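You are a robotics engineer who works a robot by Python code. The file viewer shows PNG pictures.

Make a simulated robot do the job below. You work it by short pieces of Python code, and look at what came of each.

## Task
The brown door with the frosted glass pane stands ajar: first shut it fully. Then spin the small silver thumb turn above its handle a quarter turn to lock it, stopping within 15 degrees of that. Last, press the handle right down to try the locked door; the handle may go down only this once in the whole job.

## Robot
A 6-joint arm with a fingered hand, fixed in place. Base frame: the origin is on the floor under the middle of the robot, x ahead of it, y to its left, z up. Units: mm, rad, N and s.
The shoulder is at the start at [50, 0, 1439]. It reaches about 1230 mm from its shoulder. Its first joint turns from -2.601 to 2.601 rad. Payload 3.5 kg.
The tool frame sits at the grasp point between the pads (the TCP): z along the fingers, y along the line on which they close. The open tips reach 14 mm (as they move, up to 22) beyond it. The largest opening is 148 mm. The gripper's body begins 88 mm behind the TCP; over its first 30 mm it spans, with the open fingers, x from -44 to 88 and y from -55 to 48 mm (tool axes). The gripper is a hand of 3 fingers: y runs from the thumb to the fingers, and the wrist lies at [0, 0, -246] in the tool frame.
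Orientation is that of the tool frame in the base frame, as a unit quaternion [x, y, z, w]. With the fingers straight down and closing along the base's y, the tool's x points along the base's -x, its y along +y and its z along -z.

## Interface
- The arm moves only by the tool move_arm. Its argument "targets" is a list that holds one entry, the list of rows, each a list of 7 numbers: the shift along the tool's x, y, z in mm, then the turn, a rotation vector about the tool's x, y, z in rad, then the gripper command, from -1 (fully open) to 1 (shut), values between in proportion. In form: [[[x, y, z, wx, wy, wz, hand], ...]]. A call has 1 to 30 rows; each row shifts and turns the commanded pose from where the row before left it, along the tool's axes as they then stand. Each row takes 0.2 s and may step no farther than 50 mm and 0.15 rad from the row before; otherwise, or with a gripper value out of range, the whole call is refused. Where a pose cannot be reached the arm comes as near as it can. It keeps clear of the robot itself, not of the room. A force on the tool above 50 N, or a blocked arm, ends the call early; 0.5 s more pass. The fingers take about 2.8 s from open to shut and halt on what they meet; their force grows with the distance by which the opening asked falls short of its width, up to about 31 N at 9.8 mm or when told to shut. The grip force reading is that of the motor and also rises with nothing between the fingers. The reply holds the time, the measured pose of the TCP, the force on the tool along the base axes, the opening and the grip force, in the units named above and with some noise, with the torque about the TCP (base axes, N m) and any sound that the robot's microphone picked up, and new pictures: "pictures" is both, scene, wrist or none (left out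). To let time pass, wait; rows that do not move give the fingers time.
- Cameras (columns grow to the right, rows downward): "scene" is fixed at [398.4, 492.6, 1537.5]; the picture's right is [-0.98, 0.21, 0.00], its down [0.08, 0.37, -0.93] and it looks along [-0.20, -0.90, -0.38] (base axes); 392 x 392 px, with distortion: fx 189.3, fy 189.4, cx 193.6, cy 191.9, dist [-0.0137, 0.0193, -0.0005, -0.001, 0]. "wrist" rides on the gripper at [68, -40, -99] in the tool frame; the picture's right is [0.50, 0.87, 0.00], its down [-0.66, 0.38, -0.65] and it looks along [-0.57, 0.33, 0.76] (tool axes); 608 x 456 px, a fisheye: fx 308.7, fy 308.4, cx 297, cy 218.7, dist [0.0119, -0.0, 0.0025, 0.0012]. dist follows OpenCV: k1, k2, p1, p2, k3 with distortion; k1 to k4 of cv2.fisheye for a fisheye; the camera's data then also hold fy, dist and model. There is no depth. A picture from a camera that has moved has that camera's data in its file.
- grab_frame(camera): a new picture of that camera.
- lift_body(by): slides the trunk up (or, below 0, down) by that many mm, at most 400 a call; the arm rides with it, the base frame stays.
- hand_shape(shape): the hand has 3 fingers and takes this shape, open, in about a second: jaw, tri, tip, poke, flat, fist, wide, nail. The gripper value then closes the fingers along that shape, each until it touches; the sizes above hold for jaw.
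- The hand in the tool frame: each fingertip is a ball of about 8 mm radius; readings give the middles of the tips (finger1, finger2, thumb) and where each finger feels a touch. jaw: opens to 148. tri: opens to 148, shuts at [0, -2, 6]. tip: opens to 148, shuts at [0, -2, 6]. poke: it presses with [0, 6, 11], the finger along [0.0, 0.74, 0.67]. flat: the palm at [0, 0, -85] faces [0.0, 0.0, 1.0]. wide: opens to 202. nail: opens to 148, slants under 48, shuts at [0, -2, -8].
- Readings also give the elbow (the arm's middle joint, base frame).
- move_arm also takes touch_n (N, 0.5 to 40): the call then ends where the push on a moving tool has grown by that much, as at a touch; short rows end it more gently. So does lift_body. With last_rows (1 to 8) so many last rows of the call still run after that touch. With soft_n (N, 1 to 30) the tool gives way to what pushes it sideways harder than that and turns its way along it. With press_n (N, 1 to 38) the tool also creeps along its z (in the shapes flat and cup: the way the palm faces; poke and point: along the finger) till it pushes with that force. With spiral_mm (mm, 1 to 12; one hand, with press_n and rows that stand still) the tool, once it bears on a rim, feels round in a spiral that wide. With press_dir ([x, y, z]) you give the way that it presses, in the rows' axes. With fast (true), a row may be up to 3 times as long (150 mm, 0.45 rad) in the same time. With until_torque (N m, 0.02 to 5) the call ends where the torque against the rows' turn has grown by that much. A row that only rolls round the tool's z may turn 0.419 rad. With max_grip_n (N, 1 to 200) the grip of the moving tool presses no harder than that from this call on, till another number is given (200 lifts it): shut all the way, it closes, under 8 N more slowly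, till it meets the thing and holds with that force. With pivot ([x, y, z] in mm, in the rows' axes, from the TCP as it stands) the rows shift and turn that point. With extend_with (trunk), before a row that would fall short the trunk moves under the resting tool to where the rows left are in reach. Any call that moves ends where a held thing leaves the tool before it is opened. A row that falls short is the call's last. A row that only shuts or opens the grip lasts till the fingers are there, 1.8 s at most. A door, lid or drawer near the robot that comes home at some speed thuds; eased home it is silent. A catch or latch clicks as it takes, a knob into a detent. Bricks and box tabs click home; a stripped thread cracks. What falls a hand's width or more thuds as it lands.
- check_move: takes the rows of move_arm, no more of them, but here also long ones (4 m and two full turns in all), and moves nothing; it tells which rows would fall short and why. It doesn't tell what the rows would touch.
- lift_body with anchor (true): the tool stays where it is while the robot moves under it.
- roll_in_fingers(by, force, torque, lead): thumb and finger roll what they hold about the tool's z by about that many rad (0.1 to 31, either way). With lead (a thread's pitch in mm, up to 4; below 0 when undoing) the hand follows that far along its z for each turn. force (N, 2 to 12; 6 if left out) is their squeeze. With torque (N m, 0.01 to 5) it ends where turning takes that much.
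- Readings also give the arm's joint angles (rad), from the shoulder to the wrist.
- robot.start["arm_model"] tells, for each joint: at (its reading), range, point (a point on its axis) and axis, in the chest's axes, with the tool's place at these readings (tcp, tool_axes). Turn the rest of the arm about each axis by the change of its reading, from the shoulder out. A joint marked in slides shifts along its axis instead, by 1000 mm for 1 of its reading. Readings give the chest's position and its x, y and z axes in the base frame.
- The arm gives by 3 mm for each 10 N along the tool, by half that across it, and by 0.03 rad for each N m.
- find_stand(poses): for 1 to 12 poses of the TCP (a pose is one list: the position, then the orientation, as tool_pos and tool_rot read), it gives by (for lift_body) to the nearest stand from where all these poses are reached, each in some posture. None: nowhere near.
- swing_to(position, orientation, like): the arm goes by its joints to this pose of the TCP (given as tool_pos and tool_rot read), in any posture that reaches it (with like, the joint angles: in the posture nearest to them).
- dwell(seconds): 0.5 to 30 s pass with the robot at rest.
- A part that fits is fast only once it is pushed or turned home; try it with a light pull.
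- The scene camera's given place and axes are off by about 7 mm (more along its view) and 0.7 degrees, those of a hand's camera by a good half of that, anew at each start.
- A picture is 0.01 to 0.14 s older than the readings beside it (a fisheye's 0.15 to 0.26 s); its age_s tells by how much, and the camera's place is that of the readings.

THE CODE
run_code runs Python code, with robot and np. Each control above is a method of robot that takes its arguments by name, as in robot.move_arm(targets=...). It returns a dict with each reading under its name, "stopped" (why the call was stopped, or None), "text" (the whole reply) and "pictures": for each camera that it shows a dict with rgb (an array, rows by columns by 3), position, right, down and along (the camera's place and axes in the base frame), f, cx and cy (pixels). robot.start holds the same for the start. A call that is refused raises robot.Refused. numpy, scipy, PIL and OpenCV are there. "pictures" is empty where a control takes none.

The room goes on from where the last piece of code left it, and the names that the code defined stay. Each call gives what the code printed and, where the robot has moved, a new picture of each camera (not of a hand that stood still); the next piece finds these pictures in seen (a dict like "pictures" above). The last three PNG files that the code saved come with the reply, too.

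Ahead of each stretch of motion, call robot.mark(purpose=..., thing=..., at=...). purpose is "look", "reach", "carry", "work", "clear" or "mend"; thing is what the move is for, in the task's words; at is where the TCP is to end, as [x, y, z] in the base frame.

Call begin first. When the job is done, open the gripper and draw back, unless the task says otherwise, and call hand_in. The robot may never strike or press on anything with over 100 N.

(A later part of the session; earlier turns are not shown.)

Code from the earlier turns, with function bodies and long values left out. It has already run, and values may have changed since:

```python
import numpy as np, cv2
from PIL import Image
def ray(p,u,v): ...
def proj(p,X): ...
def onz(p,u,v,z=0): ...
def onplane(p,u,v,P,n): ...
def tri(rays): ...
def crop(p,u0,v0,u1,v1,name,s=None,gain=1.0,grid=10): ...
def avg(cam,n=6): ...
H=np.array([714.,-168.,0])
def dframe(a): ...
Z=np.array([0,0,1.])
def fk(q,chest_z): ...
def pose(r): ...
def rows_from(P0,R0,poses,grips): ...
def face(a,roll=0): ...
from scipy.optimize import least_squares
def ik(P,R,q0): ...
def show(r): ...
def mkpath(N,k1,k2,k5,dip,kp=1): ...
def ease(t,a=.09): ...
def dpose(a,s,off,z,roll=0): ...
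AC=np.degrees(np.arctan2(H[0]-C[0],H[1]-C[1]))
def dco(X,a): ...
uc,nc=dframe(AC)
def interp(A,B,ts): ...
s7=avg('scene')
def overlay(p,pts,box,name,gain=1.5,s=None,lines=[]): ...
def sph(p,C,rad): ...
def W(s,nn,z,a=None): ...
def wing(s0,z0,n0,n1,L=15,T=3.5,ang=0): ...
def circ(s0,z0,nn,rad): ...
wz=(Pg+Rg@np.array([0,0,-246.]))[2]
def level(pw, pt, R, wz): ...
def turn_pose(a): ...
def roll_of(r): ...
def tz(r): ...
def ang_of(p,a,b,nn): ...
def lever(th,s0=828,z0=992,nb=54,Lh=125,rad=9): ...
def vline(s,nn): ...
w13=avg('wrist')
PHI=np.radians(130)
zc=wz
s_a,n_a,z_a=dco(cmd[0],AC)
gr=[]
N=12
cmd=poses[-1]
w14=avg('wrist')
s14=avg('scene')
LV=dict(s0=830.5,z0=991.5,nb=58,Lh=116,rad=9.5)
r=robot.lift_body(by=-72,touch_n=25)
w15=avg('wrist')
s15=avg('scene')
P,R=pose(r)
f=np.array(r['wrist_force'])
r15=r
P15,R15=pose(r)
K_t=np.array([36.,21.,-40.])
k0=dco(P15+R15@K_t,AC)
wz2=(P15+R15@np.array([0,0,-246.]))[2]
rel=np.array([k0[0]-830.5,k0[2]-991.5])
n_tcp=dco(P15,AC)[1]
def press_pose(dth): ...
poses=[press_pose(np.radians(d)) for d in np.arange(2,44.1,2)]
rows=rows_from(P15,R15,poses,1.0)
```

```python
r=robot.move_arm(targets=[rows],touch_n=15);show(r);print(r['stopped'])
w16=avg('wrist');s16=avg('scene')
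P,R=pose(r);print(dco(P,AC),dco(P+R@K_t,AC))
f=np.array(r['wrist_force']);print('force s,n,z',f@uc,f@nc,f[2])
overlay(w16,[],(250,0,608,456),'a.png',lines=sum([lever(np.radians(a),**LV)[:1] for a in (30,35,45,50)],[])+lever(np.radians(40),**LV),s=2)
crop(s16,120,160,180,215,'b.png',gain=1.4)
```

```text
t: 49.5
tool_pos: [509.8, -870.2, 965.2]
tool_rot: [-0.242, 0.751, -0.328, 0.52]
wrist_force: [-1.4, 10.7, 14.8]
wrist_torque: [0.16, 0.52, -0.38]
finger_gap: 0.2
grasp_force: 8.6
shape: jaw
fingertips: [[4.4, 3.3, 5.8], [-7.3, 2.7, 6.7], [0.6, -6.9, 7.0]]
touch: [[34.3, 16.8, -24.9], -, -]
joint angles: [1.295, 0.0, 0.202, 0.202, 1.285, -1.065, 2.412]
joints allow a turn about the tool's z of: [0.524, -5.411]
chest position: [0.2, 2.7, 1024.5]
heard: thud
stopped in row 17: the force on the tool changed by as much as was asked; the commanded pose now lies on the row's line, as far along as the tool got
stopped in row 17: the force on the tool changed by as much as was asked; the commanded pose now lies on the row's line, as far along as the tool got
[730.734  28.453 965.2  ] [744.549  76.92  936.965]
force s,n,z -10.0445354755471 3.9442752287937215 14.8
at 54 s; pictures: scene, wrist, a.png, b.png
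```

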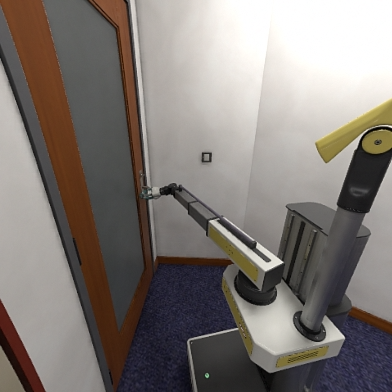

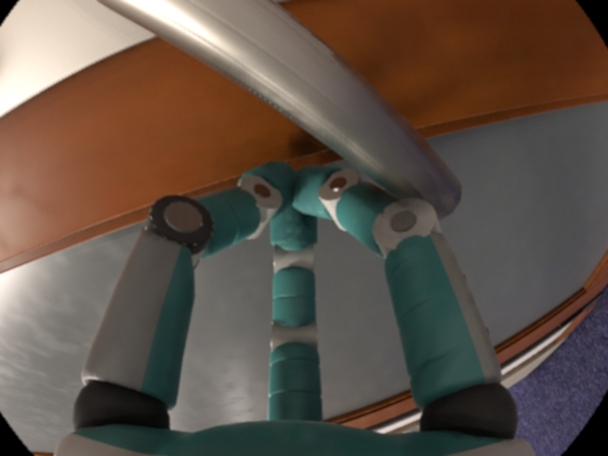

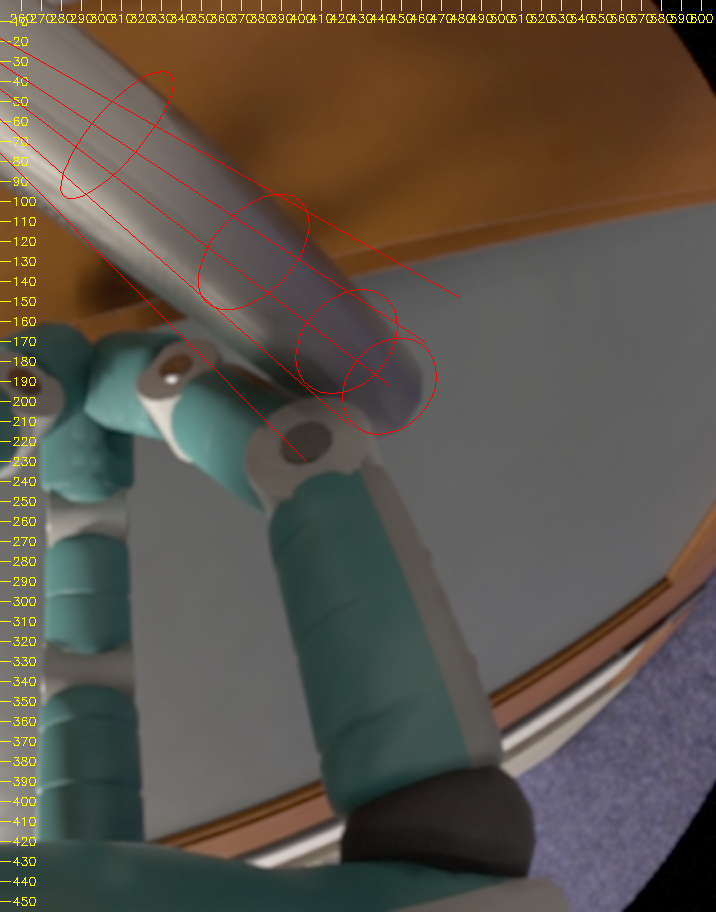

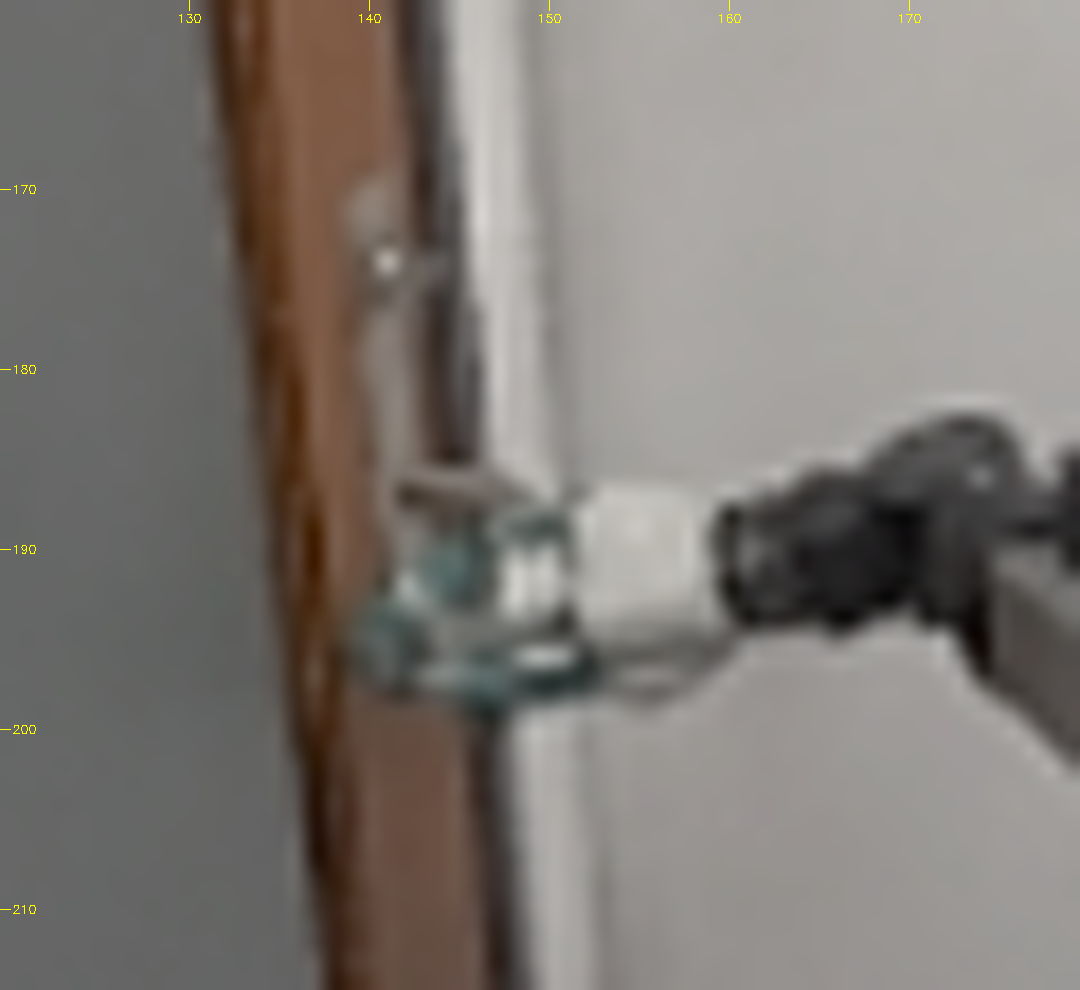

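```python
r16=r
g=robot.grab_frame(camera='wrist');print(g['text'])
w17=g['pictures']['wrist']
def lever_fit(p,edges,x0,fix_n=False):
    # edges: pixels on the lever's outline; fit angle (and stand-off, radius) so that each ray grazes the bar
    def f(v):
        th,nb,rad=v;e=-np.cos(th)*uc-np.sin(th)*Z;A=W(830.5,nb,991.5);res=[]
        for uv in edges:
            o,d=ray(p,*uv);c=np.cross(d,e);res.append(abs((o-A)@c)/np.linalg.norm(c)-rad)
        return res+[(nb-58)*.1,(rad-9.5)*.5]
    s=least_squares(f,x0);return np.degrees(s.x[0]),s.x[1:],np.round(s.fun,1)
crop(w16,90,0,480,240,'a.png',gain=1.6,grid=20)
crop(w17,90,0,480,240,'b.png',gain=1.6,grid=20)
print(w16['position'],w17['position'])
```

```text
taken
[ 394.35  -921.117  976.217] [ 394.  -921.3  975.7]
at 56 s; pictures: a.png, b.png
```

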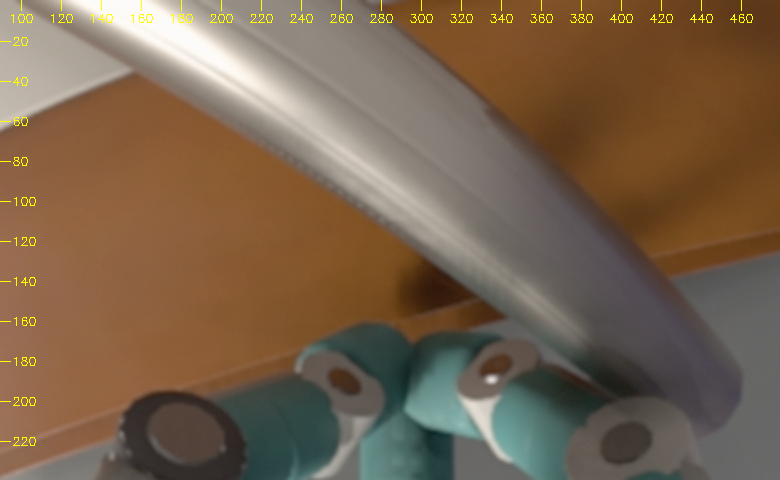

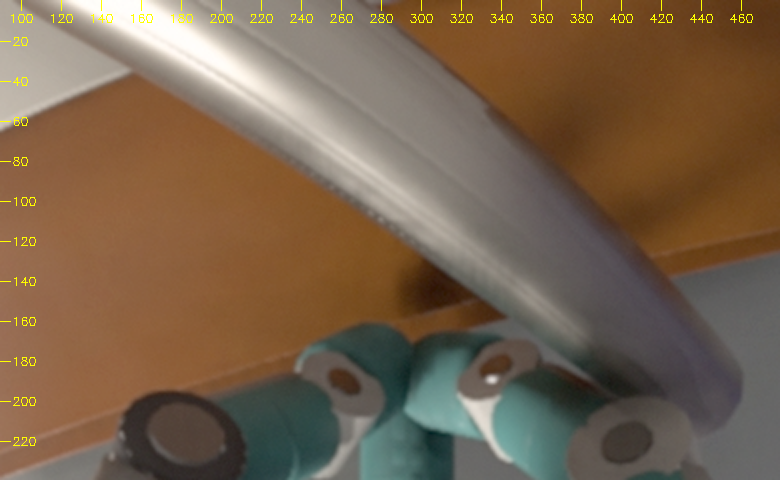

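```python
E16=[(158,36),(220,71),(290,118),(340,155),(290,1),(340,49),(400,110),(425,139),(448,168)]
print(lever_fit(w16,E16,[.7,58,9.5]))
P16,R16=pose(r16);wz3=(P16+R16@np.array([0,0,-246.]))[2]
K16=P16+R16@K_t
poses=[]
for t in (.3,.65,1.):
    p,R=level(K16+t*(7*uc-3*Z),K_t,R16,wz3);poses.append((p,R))
r=robot.move_arm(targets=[rows_from(P16,R16,poses,1.0)],touch_n=14);show(r);print(r['stopped'])
r18=r;g=robot.grab_frame(camera='wrist');w18=g['pictures']['wrist']
P,R=pose(r);print(dco(P,AC),dco(P+R@K_t,AC))
f=np.array(r['wrist_force']);print('force s,n,z',f@uc,f@nc,f[2])
crop(w18,90,0,480,240,'a.png',gain=1.6,grid=20)
```

```text
(np.float64(37.85818486957301), array([60.913, 10.105]), array([ 1.3,  0.3, -0.3, -0.7, -0. , -0.5, -0.1, -0. ,  0.1,  0.3,  0.3]))
t: 59.4
tool_pos: [509.7, -867.8, 958.8]
tool_rot: [-0.239, 0.761, -0.319, 0.512]
wrist_force: [-1.7, 13.0, 18.1]
wrist_torque: [0.23, 0.6, -0.45]
finger_gap: 0.2
grasp_force: 9.0
shape: jaw
fingertips: [[1.6, 2.6, 6.4], [-9.5, 2.3, 8.4], [0.6, -8.0, 8.0]]
touch: [[32.6, 15.6, -21.6], -, -]
joint angles: [1.293, 0.0, 0.202, 0.202, 1.253, -1.063, 2.443]
joints allow a turn about the tool's z of: [0.524, -5.411]
chest position: [0.2, 3.1, 1024.5]
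stopped in row 3: the force on the tool changed by as much as was asked; the commanded pose now lies on the row's line, as far along as the tool got
stopped in row 3: the force on the tool changed by as much as was asked; the commanded pose now lies on the row's line, as far along as the tool got
[728.43   29.131 958.8  ] [741.636  78.461 931.798]
force s,n,z -12.203867083148921 4.791203211807473 18.1
at 60 s; pictures: scene, wrist, a.png
```

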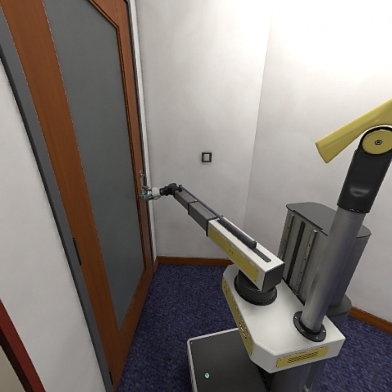

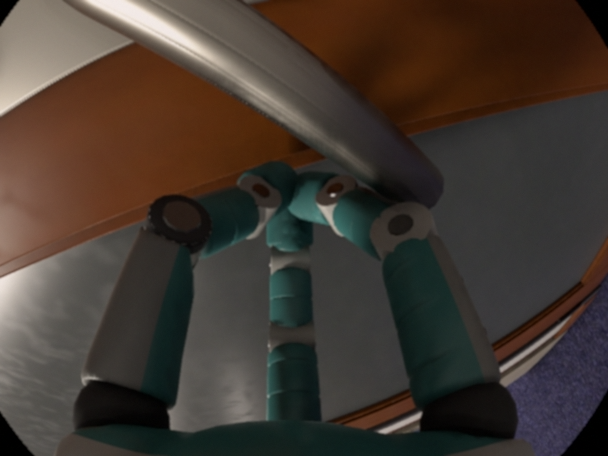

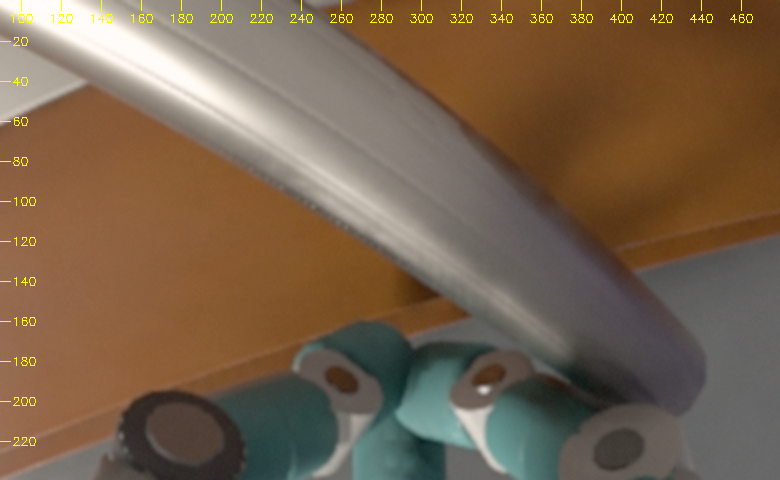

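```python
E18=[(133,41.5),(200,77),(250,106),(310,148),(256,2),(320,50),(370,96),(407,134),(430,159)]
print(lever_fit(w16,E16,[.7,58,9.5]));print(lever_fit(w18,E18,[.7,58,9.5]))
for p,uv in ((w16,(452,203)),(w18,(434,194))):
    c=dco(onplane(p,*uv,H+nc*60,nc),AC);print('tip',c,np.degrees(np.arctan2(991.5-c[2],830.5-c[0])),np.hypot(991.5-c[2],830.5-c[0]))
for rr in (r15,r16,r18):
    P,R=pose(rr);t=rr['touch'];t=t[0] if not isinstance(t,str) else None
    c=dco(P+R@np.array(t),AC);print('contact',c,np.degrees(np.arctan2(991.5-c[2],830.5-c[0])),np.hypot(991.5-c[2],830.5-c[0]))
```

```text
(np.float64(37.85818486957301), array([60.913, 10.105]), array([ 1.3,  0.3, -0.3, -0.7, -0. , -0.5, -0.1, -0. ,  0.1,  0.3,  0.3]))
(np.float64(39.48554317051165), array([60.682, 10.076]), array([ 0.4, -0.1, -0.4,  0.1,  0.2,  0.4,  0.1, -0.2, -0.3,  0.3,  0.3]))
tip [736.793  60.    913.608] 39.73406587128002 121.85302336172181
tip [737.911  60.    912.033] 40.63884046190929 122.01555891280377
contact [740.904  60.54  978.727] 8.113258413486564 90.50167932298515
contact [746.047  61.234 937.456] 32.6164490948571 100.26485931034931
contact [742.744  59.046 932.861] 33.750938900014006 105.54439719842135
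at 60 s; pictures: none, as the robot has not moved
```

```python
P18,R18=pose(r18);wz4=(P18+R18@np.array([0,0,-246.]))[2];k=dco(P18+R18@K_t,AC);print(wz4,k)
def kpose(s,z,ntcp):
    p,R=level(W(s,70,z),K_t,R18,wz4);return p+nc*(ntcp-dco(p,AC)[1]),R
zs=[935,941,949,958,968,978,988,997,1004,1010,1016,1022,1028,1033]
ss=[740,737,735,733,731,730,729,729,729,729,729,729,729,729]
poses=[kpose(s,z,30) for s,z in zip(ss,zs)];gr=[1.0]*len(poses)
for nn,g_ in zip([35,46,62,80,96,109,119,126,131,134,136],[1,1,1,.85,.65,.45,.2,-.1,-.4,-.7,-1]):
    poses.append(kpose(729,1036,nn));gr.append(float(g_))
rows=rows_from(P18,R18,poses,gr)
for p,R in poses[::2]: print(dco(p,AC),np.degrees(np.arcsin(R[2,2])).round(1),dco(p+R@K_t,AC))
print(robot.check_move(targets=[rows])['text'])
```

```text
1025.785055196886 [741.636  78.461 931.798]
[726.79   30.    962.835] -14.8 [740.     78.864 935.   ]
[721.771  30.    980.309] -10.7 [735.     76.709 949.   ]
[ 717.743   30.    1003.617] -5.2 [731.     73.505 968.   ]
[ 715.71    30.    1027.691] 0.4 [729.     69.812 988.   ]
[ 715.682   30.    1046.63 ] 4.9 [ 729.      66.638 1004.   ]
[ 715.66    30.    1060.654] 8.1 [ 729.      64.133 1016.   ]
[ 715.637   30.    1074.527] 11.4 [ 729.      61.523 1028.   ]
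[ 715.621   35.    1083.691] 13.6 [ 729.      64.725 1036.   ]
[ 715.621   62.    1083.691] 13.6 [ 729.      91.725 1036.   ]
[ 715.621   96.    1083.691] 13.6 [ 729.     125.725 1036.   ]
[ 715.621  119.    1083.691] 13.6 [ 729.     148.725 1036.   ]
[ 715.621  131.    1083.691] 13.6 [ 729.     160.725 1036.   ]
[ 715.621  136.    1083.691] 13.6 [ 729.     165.725 1036.   ]
every row is in reach
fingertips at the last pose, as now bent (base frame): [[415.0, -838.0, 1082.0], [416.0, -831.0, 1091.0], [412.0, -844.0, 1091.0]]
at 62 s; pictures: scene, wrist
```

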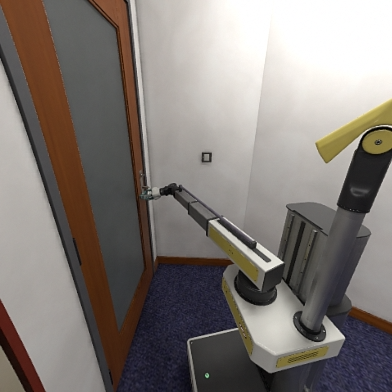

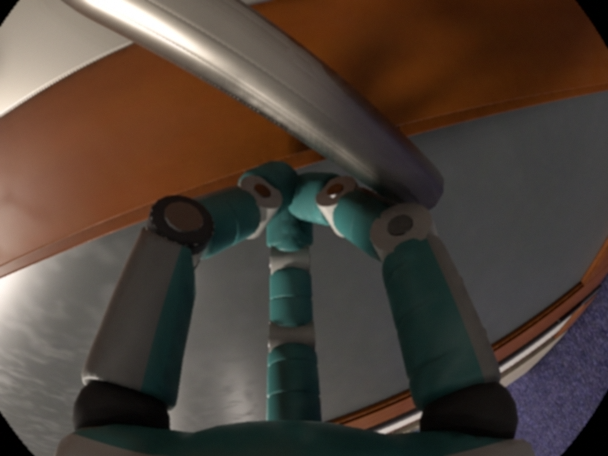

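```python
robot.mark(purpose='clear',thing='door handle',at=[float(x) for x in poses[-1][0]])
r=robot.move_arm(targets=[rows]);show(r);print(r['stopped'])
w19=avg('wrist');s19=avg('scene')
print(dco(pose(r)[0],AC))
overlay(w19,[],(0,0,608,456),'a.png',lines=lever(0,**LV),s=2)
crop(s19,110,140,200,230,'b.png',gain=1.3)
```

```text
t: 68.9
tool_pos: [408.2, -839.2, 1084.0]
tool_rot: [-0.185, 0.585, -0.415, 0.672]
wrist_force: [-0.6, 0.4, -0.2]
wrist_torque: [0.05, 0.02, 0.03]
finger_gap: 97.6
grasp_force: 0.0
shape: jaw
fingertips: [[49.7, 28.5, 5.8], [-49.6, 29.4, 6.0], [0.3, -57.8, 5.7]]
joint angles: [1.41, 0.0, 0.175, 0.175, 1.841, -1.175, 2.176]
joints allow a turn about the tool's z of: [0.698, -5.061]
chest position: [-0.1, -0.4, 1023.8]
None
[ 725.206  134.534 1084.   ]
at 70 s; pictures: scene, wrist, a.png, b.png
```

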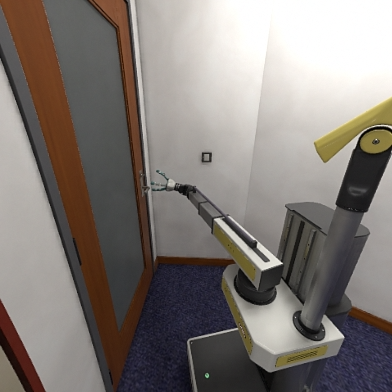

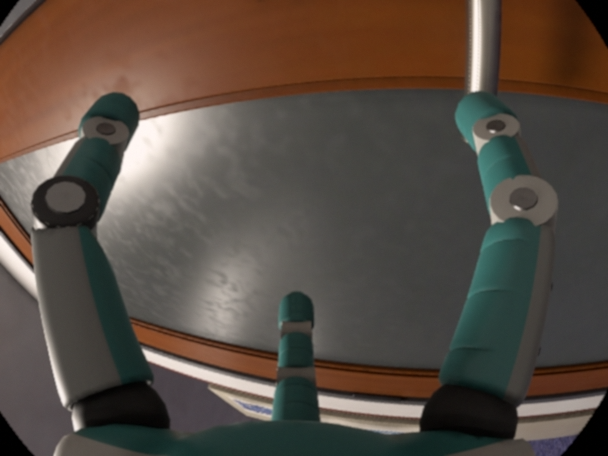

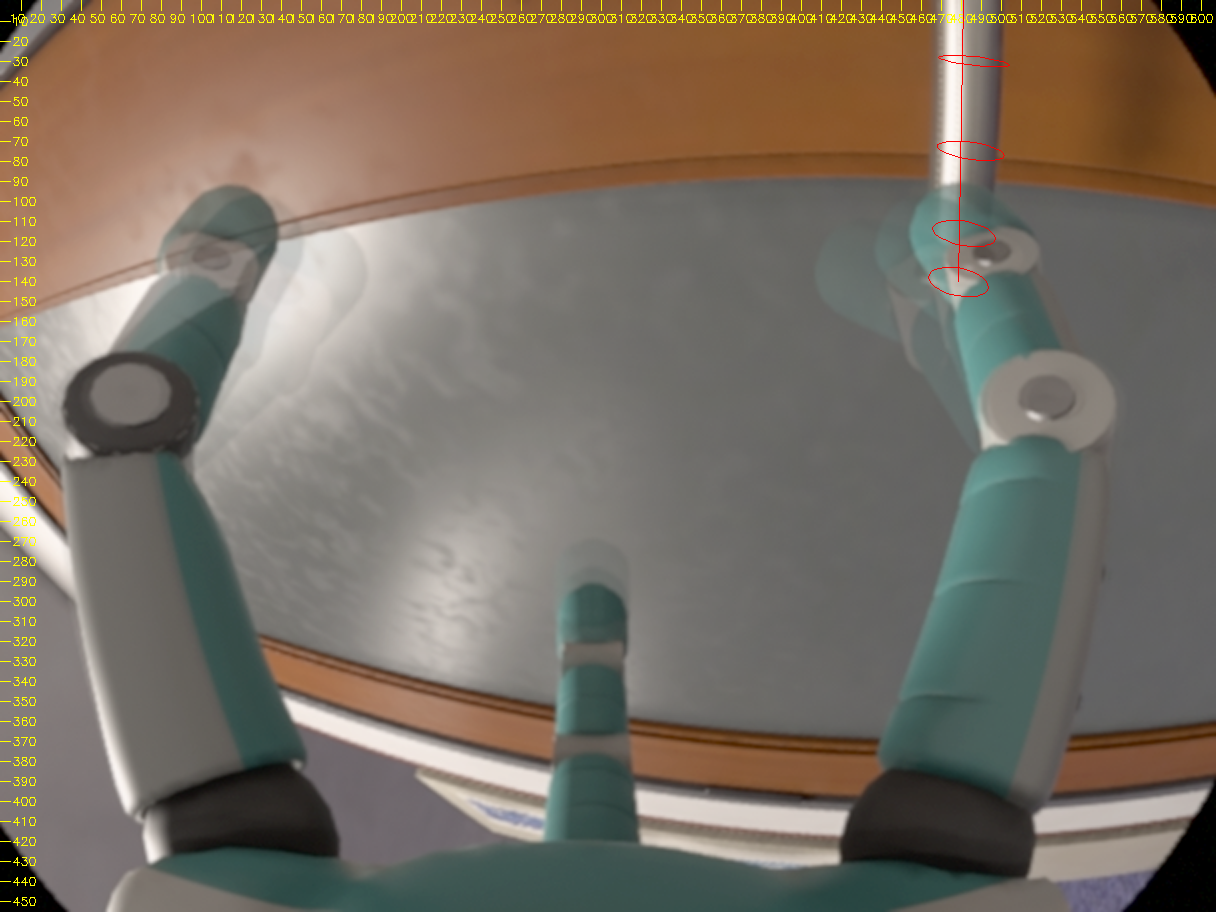

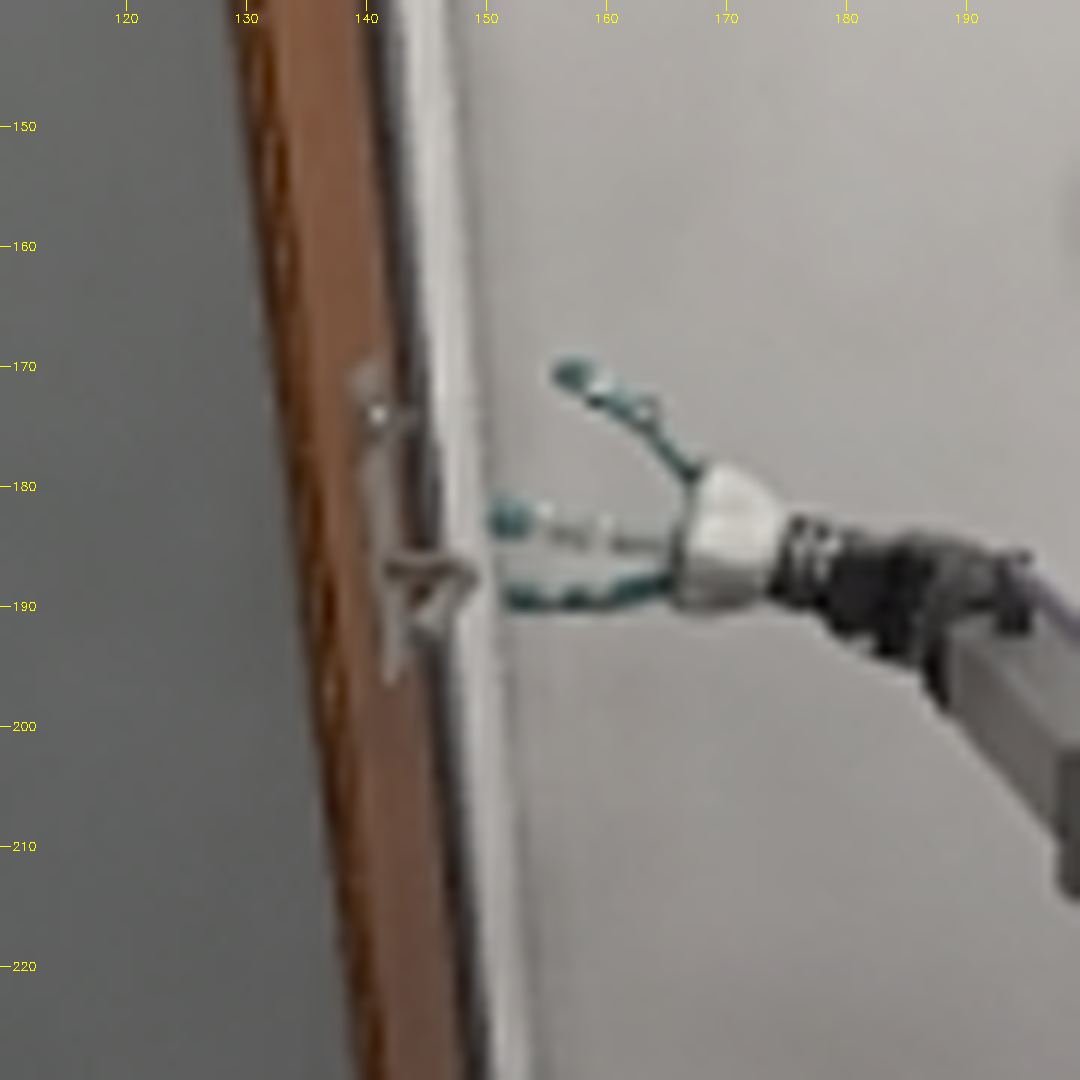

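```python
s20=avg('scene',8)
def c(p): return cv2.resize(p['rgb'][164:182,132:150],None,fx=20,fy=20,interpolation=cv2.INTER_CUBIC)
Image.fromarray(np.hstack([c(s7),c(s15),c(s20)])).save('a.png')
for nm,q in (('before turn',s7),('after turn',s15)):
    d=np.abs(q['rgb'].astype(float)-s20['rgb'])
    print(nm,'thumb turn',d[171:179,139:145].mean().round(2),'door edge',d[30:150,120:145].mean().round(2),'door foot',d[250:330,125:160].mean().round(2))
```

```text
before turn thumb turn 8.06 door edge 0.98 door foot 1.16
after turn thumb turn 1.58 door edge 0.38 door foot 1.83
at 70 s; pictures: a.png
```

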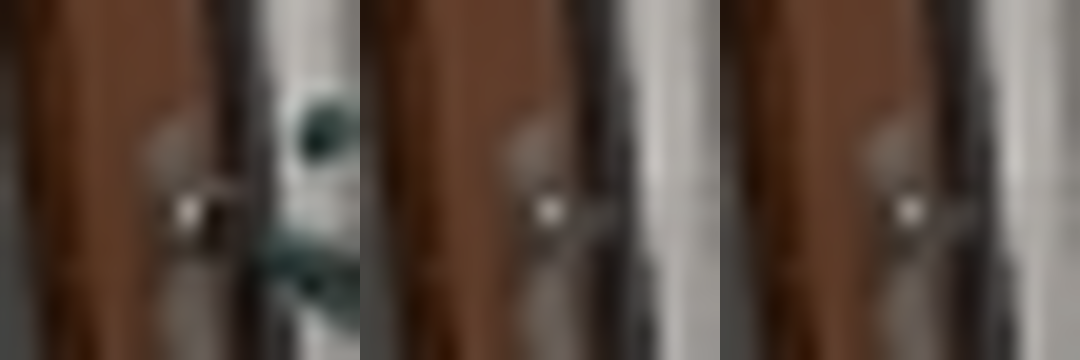

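Request:
hand_in()

```text
Handed in.
```

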